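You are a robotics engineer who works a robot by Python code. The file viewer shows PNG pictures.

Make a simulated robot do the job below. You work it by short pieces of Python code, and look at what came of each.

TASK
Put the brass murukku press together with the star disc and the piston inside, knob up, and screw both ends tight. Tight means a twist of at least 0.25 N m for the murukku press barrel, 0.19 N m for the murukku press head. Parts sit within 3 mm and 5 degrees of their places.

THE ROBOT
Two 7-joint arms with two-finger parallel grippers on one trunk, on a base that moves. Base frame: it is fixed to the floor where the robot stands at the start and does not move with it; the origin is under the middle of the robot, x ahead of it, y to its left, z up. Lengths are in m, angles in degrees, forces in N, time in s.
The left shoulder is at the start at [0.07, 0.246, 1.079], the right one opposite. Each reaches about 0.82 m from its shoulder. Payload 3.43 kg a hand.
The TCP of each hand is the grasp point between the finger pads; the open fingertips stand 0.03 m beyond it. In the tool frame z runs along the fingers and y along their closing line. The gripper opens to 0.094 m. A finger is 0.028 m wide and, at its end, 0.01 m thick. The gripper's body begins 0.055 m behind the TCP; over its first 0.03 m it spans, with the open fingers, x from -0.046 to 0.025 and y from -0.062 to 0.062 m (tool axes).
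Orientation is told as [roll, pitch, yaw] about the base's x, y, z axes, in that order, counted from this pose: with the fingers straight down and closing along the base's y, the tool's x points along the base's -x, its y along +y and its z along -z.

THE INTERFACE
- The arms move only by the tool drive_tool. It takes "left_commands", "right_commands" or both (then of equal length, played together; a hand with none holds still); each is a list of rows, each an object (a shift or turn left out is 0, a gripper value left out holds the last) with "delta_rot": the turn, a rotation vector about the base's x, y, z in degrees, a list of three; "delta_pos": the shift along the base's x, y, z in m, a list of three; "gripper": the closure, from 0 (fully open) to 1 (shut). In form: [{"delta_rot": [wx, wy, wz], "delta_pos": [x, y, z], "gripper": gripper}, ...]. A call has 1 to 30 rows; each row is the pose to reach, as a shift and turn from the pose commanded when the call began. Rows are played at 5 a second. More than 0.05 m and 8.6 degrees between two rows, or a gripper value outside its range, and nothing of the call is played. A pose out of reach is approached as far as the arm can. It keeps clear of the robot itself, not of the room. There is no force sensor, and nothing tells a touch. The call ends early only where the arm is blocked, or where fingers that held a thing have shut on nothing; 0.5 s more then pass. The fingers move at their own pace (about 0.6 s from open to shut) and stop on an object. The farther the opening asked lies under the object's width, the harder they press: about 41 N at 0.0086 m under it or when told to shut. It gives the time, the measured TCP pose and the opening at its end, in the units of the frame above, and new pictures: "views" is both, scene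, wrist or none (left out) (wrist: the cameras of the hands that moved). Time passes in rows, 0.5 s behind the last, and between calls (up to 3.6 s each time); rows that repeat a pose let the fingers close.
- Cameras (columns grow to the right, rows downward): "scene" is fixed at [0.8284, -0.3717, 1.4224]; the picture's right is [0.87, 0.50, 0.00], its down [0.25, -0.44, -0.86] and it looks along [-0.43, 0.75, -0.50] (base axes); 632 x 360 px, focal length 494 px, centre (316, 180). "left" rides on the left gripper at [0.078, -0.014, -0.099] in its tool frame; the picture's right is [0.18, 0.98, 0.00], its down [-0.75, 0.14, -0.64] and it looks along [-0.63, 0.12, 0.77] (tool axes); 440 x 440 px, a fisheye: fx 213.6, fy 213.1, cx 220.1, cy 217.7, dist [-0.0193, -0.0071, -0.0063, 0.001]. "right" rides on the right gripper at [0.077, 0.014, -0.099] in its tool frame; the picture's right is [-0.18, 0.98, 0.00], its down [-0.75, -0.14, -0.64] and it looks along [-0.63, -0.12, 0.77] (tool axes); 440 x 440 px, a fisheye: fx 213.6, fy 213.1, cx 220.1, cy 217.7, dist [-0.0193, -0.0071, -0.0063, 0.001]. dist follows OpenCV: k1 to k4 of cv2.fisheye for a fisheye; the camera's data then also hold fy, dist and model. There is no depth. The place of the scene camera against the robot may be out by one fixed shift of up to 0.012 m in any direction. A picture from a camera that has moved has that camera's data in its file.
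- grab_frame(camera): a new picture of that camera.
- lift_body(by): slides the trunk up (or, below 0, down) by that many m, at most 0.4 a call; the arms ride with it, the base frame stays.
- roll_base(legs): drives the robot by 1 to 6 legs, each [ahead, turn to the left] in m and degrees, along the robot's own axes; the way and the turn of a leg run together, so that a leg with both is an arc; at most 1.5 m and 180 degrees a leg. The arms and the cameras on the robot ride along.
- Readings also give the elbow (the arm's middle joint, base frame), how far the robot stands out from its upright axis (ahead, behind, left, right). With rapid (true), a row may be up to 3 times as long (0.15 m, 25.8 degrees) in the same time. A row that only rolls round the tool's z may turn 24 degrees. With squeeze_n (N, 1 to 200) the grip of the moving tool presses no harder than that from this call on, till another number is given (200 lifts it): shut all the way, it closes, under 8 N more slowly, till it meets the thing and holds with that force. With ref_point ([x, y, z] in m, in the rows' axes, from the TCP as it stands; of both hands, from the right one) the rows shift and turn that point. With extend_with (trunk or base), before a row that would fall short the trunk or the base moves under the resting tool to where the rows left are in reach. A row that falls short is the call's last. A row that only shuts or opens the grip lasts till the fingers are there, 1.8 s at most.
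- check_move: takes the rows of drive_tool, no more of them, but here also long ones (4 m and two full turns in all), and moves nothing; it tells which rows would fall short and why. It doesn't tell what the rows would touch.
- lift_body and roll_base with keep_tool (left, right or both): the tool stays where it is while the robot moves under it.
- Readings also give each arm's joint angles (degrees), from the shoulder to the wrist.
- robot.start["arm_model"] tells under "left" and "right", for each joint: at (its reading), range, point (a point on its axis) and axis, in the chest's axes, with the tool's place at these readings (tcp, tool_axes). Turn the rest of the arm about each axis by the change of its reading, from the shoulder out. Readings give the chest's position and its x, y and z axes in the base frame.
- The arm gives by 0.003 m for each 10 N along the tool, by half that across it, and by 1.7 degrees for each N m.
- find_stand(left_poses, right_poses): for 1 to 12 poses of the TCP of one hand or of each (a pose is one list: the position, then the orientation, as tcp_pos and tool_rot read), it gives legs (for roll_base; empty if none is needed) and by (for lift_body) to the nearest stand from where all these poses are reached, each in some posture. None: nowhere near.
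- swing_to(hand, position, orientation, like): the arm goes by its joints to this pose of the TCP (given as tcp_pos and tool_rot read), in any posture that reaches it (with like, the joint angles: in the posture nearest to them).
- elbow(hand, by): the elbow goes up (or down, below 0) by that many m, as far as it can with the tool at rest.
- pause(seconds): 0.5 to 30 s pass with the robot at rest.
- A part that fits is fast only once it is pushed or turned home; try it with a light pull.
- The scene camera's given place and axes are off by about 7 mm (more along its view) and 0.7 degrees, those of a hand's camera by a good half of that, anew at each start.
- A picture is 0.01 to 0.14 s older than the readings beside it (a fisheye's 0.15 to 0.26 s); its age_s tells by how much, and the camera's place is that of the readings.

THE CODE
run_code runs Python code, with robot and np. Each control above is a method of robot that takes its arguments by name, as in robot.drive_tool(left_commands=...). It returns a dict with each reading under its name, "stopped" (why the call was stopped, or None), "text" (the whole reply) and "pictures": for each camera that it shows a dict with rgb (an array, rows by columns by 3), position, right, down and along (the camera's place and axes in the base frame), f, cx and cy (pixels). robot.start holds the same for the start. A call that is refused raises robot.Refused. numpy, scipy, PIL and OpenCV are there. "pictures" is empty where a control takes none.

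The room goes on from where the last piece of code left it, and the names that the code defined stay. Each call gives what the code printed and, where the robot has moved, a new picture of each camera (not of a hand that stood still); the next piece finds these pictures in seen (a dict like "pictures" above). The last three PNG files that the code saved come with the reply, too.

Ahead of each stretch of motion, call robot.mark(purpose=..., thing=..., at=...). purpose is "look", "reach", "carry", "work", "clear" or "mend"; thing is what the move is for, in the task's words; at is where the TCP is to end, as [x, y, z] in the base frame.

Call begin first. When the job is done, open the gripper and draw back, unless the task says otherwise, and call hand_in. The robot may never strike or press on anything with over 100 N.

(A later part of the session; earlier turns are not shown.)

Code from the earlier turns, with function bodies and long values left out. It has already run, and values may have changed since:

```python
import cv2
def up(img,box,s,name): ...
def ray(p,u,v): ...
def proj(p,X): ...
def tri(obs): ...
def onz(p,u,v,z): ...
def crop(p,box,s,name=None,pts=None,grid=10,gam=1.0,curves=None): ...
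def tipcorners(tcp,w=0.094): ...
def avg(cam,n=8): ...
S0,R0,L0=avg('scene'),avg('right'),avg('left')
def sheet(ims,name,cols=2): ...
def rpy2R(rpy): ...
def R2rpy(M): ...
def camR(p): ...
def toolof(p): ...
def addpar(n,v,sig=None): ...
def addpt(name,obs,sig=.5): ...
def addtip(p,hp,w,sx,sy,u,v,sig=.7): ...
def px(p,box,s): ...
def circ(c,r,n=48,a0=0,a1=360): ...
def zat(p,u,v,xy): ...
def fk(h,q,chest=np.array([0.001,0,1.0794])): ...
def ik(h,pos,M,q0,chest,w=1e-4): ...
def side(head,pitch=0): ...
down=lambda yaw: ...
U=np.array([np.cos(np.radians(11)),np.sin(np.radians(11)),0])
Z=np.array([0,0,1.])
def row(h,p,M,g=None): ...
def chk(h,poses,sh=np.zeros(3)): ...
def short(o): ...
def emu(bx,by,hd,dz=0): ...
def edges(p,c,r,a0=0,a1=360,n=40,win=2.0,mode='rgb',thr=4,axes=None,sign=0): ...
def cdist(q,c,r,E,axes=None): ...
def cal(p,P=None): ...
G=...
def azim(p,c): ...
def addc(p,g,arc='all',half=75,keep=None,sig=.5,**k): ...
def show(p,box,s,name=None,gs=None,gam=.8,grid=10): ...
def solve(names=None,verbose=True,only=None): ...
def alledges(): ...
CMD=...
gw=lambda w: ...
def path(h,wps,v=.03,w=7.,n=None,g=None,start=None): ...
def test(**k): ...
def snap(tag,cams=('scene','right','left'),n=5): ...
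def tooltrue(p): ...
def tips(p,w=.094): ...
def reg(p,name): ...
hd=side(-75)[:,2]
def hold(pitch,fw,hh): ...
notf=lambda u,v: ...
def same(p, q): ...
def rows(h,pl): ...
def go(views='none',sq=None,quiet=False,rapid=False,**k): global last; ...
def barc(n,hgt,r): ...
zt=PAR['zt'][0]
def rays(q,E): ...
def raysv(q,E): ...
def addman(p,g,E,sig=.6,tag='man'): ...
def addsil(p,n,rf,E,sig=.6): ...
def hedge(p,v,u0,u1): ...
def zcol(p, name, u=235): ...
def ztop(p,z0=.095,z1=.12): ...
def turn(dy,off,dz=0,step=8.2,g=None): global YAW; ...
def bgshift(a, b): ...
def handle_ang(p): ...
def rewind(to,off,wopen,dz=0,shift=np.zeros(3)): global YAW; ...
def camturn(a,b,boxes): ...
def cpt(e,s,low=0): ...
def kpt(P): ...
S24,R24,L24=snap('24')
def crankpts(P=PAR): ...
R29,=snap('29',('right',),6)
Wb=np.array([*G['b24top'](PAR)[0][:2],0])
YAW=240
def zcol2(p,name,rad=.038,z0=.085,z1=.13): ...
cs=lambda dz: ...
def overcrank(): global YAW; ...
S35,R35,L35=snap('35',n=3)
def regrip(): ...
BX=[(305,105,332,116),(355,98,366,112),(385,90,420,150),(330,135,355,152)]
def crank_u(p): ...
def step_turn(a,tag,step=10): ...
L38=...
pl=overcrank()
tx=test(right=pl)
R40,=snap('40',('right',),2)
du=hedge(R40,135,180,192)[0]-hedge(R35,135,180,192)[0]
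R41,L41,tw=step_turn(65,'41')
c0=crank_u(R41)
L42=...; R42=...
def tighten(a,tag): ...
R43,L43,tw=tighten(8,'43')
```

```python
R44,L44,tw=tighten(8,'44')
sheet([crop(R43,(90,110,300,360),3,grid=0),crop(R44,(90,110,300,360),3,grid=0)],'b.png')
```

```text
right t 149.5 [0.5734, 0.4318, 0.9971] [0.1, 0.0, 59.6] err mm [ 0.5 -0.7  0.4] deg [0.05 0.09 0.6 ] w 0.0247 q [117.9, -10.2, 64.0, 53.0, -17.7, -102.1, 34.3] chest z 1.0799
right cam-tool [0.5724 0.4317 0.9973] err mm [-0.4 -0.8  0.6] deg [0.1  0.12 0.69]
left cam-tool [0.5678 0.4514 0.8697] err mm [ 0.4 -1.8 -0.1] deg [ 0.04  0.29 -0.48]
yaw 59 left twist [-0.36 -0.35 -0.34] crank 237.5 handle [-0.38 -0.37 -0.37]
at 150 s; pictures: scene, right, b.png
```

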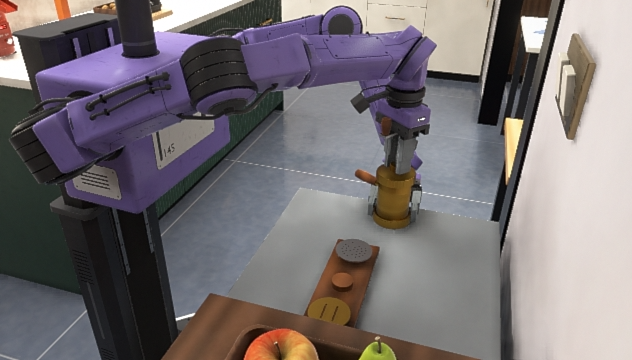

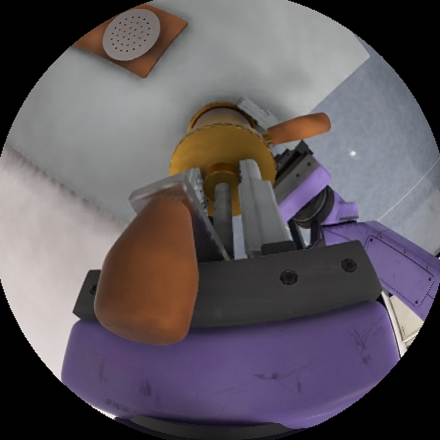

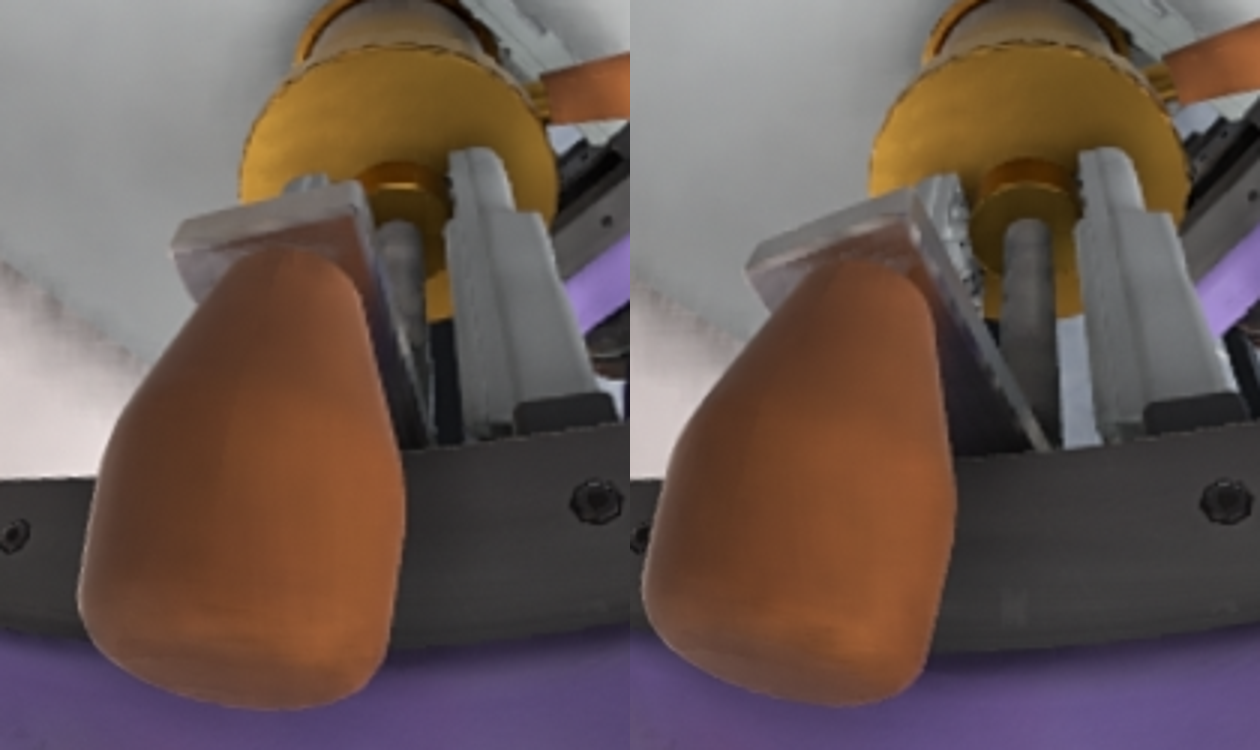

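```python
def crank_ang(p):
    # direction of the crank's knob in the tool frame
    f=p['flt'];m=(f[...,0]>1.3*f[...,1])&(f[...,0]>1.6*f[...,2])&(f[...,0]>50);m[:222]=0;m[350:]=0;m[:,260:]=0
    n,lab,stt,_=cv2.connectedComponentsWithStats(m.astype(np.uint8));vs,us=np.nonzero(lab==1+stt[1:,4].argmax())
    q=cal(p);t,Tr=tooltrue(p);d=raysv(q,np.c_[us,vs]+.01)@Tr;a=np.arctan2(-d[:,1],-d[:,0]);a=(np.percentile(a,1)+np.percentile(a,99))/2
    c=(Tr.T@(q['position']-t))[:2];u=-np.array([np.cos(a),np.sin(a)]);b=c@u;s=-b-np.sqrt(b*b-(c@c-.0426**2));X=c+s*u
    return round(float(np.degrees(np.arctan2(-X[1],X[0]))),1)
print([crank_ang(p) for p in(R29,R41,R42,R43,R44)])
R45,L45,tw=tighten(16,'45');print(crank_ang(R45),'head at',YAW+crank_ang(R45))
```

```text
[8.6, 0.2, -0.8, 1.2, 8.1]
right t 151.8 [0.5734, 0.4316, 0.9972] [0.1, 0.0, 43.7] err mm [ 0.5 -0.9  0.5] deg [0.07 0.07 0.7 ] w 0.0248 q [120.1, -11.2, 59.9, 53.2, -13.9, -99.9, 47.9] chest z 1.08
right cam-tool [0.5718 0.4322 0.9978] err mm [-1.  -0.3  1.1] deg [0.2  0.07 0.67]
left cam-tool [0.5681 0.4511 0.871 ] err mm [ 0.7 -2.1  1.2] deg [-0.09  0.31 -0.59]
yaw 43 left twist [-0.54 -0.52 -0.52] crank 246.8 handle [-0.55 -0.54 -0.53]
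14.6 head at 57.6
at 152 s; pictures: scene, right
```

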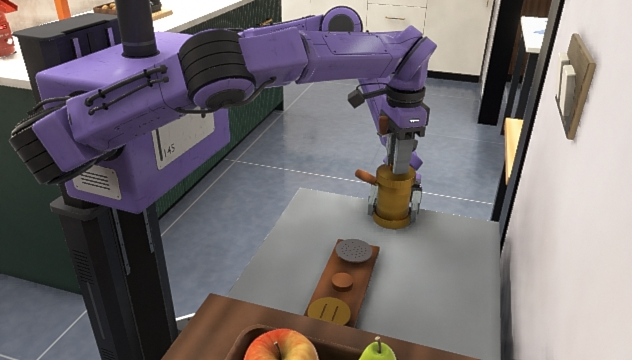

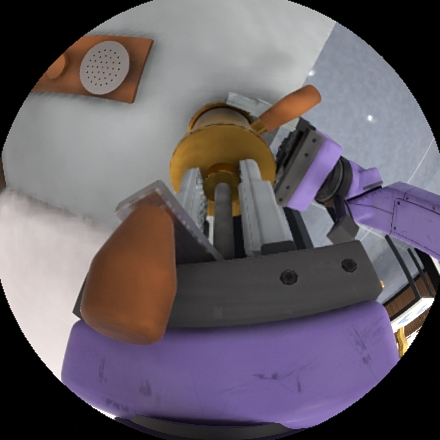

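```python
sheet([zcol2(L43,'43'),zcol2(L44,'44'),zcol2(L45,'45')],'a.png',3)
p0=CMD['right'][0].copy();bk=down(YAW)[:,0]
pr=[(p0,down(YAW),gw(.075))]+path('right',[(p0+Z*.085,down(YAW+3)),(p0+Z*.125+bk*.02,down(YAW+3)),(np.array([.47,.27,1.14]),down(25))],v=.022)
l0,Ml=CMD['left']
pl=[(l0,Ml,None)]*7+[(l0,Ml,0.)]*2+path('left',[(l0-hd*.07+Z*.002,Ml),(l0-hd*.13-U*.03+Z*.05,side(-72,10))],v=.018)
n=max(len(pl),len(pr));pl+=[pl[-1]]*(n-len(pl));pr+=[pr[-1]]*(n-len(pr))
print(n,test(left=pl,right=pr));print(np.array([p-p0 for p,_,_ in pr])[:12])
```

```text
20 every row is in reach
[[ 0.      0.      0.    ]
 [ 0.      0.      0.0048]
 [ 0.      0.      0.0181]
 [ 0.      0.      0.0385]
 [ 0.      0.      0.0593]
 [ 0.      0.      0.0795]
 [-0.0026 -0.0022  0.1012]
 [-0.0111 -0.01    0.1212]
 [-0.0195 -0.0192  0.1277]
 [-0.0281 -0.0303  0.1316]
 [-0.0374 -0.0437  0.135 ]
 [-0.0472 -0.0594  0.1377]]
at 152 s; pictures: scene, a.png
```

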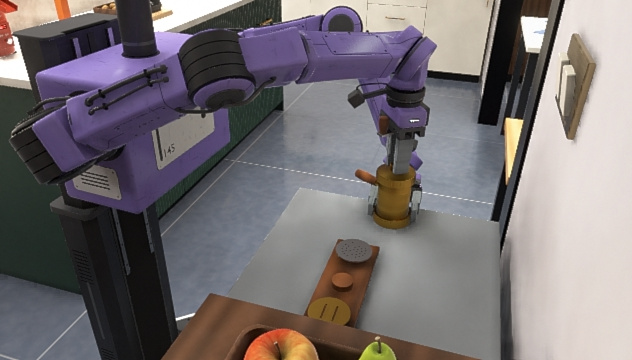

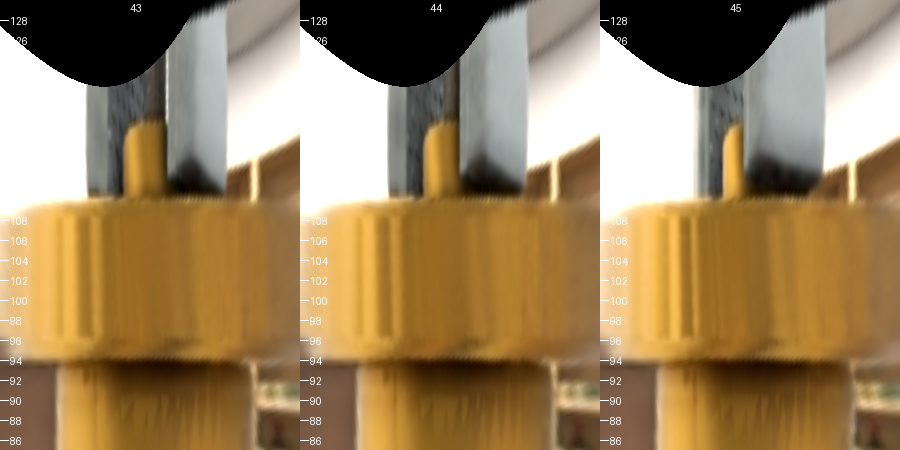

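```python
robot.mark(purpose='clear',thing='murukku press',at=[.47,.27,1.14])
go(right=pr[:1])
go(left=pl[1:],right=pr[1:])
S50,R50,L50=snap('50',n=4)
addpar('fin',[Wb[0],Wb[1],zt,0,0])
for k,h,r_ in(('f0',0,.0377),('f1',.02,.0377),('f2',.0945,.0377),('f3',.1105,.0371)):G[k]=barc('fin',h,r_)
sheet([show(S50,(345,105,445,240),7,gs=['f0','f1','f2','f3']),crop(L50,(130,10,300,240),4)],'a.png');sheet([crop(S0,(200,200,520,360),3),crop(S50,(200,200,520,360),3)],'b.png',1)
```

```text
right t 152.6 [0.5726, 0.4308, 0.9964] [0.3, 0.1, 43.0] err mm [-0.3 -1.7 -0.3] deg [ 0.15  0.28 -0.  ] w 0.0747 q [120.2, -11.2, 59.8, 53.4, -13.8, -99.8, 48.5] chest z 1.08
left t 156.8 [0.5037, 0.5723, 0.9212] [0.0, 80.2, 108.1] err mm [-0.6 -0.8  1.4] deg [-0.19 -0.06  0.1 ] w 0.0939 q [134.2, 26.6, -11.9, 102.6, 95.7, -97.3, 57.9] chest z 1.0783
right t 156.8 [0.4689, 0.2696, 1.1402] [0.1, 0.0, 25.1] err mm [-1.1 -0.4  0.2] deg [0.09 0.04 0.1 ] w 0.0747 q [150.4, 22.1, 61.9, 95.4, -1.6, -107.9, 74.9] chest z 1.0783
right cam-tool [0.4679 0.2691 1.1405] err mm [-2.1 -0.9  0.5] deg [-0.02  0.04  0.18]
left cam-tool [0.5048 0.5721 0.92  ] err mm [ 0.4 -1.   0.2] deg [-0.13 -0.05  0.11]
at 157 s; pictures: scene, right, left, a.png, b.png
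```

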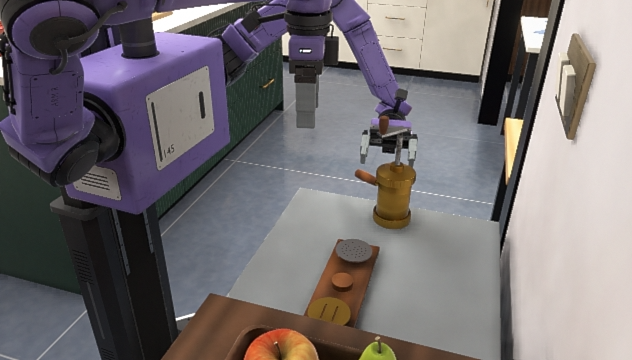

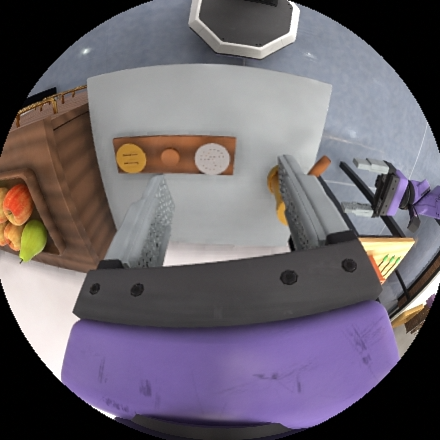

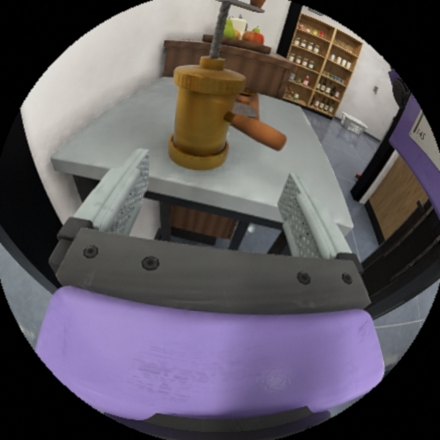

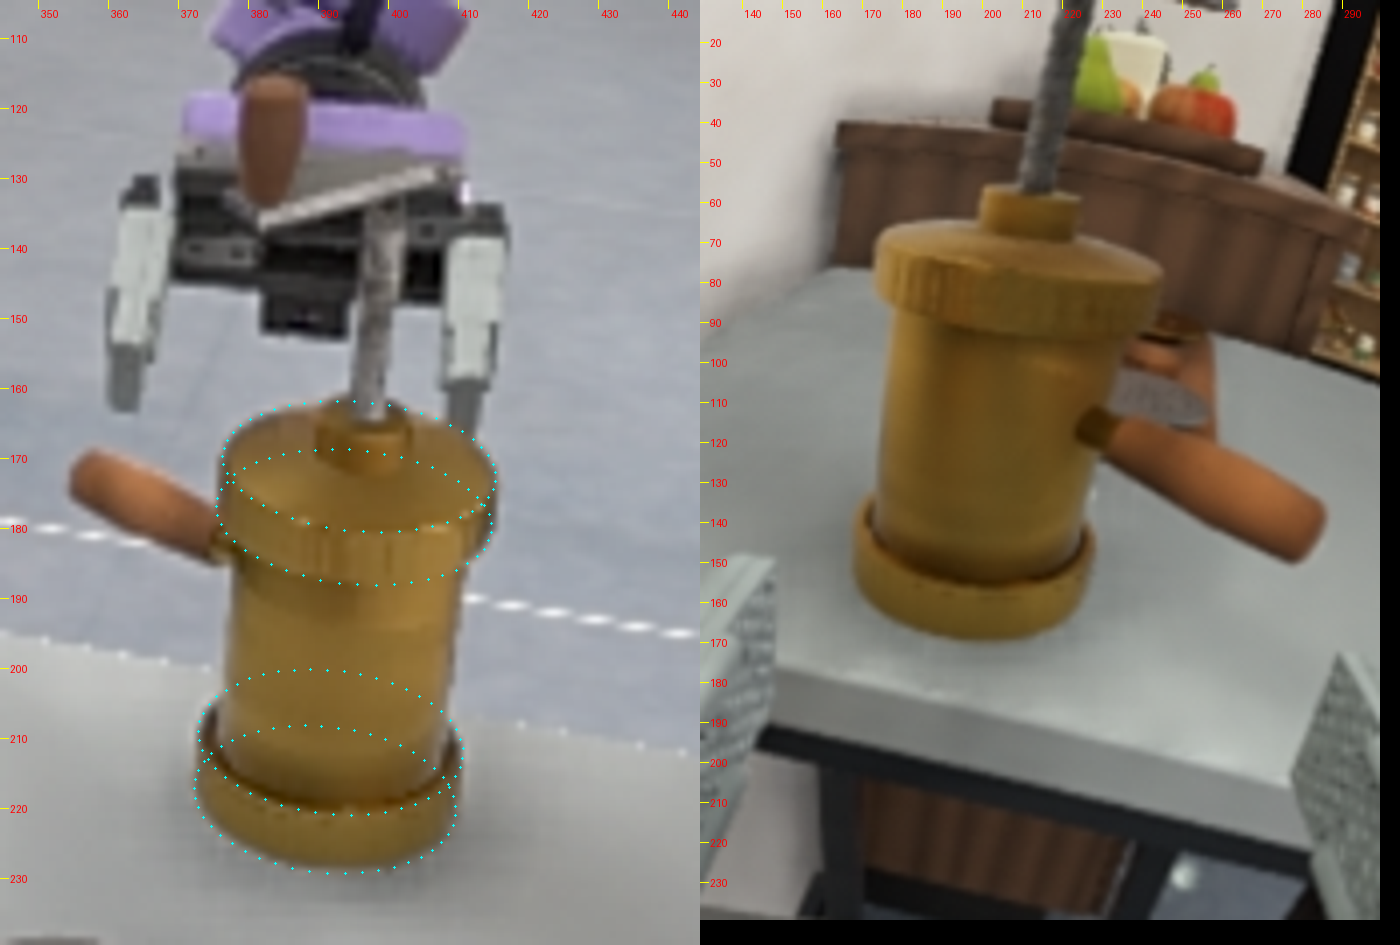

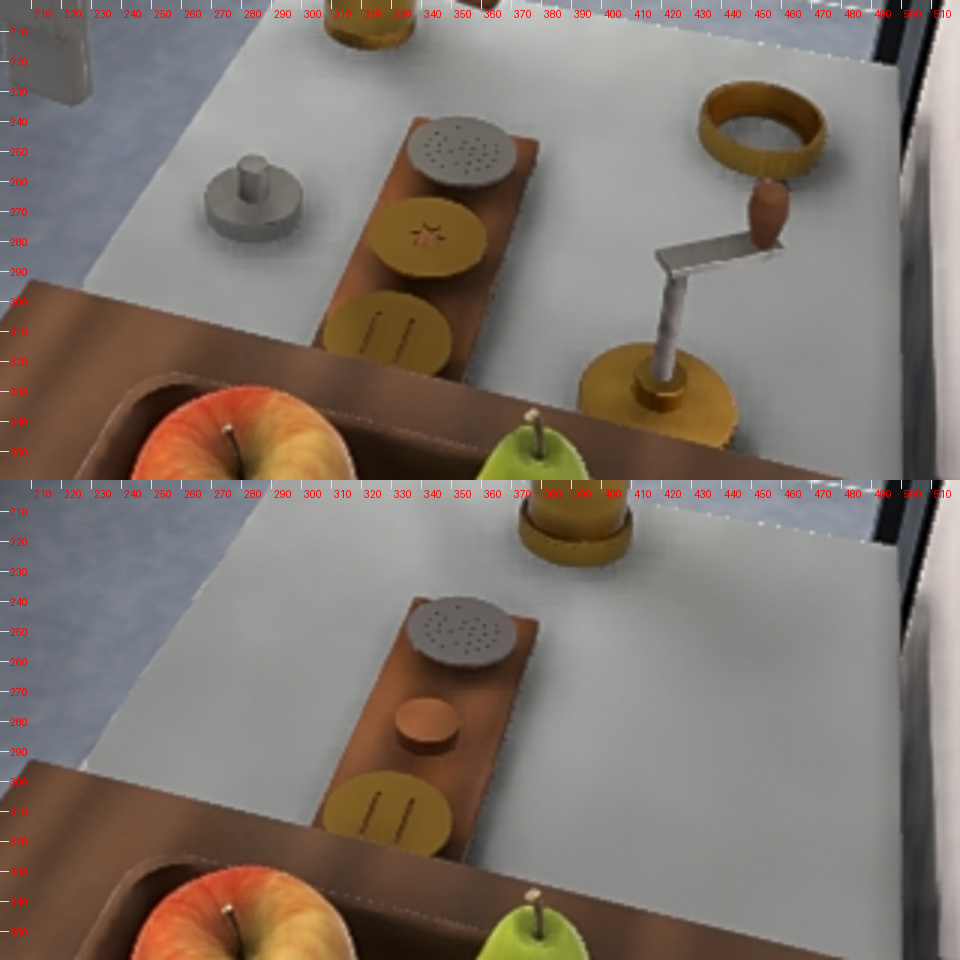

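Request:
hand_in()

```text
Handed in.
```

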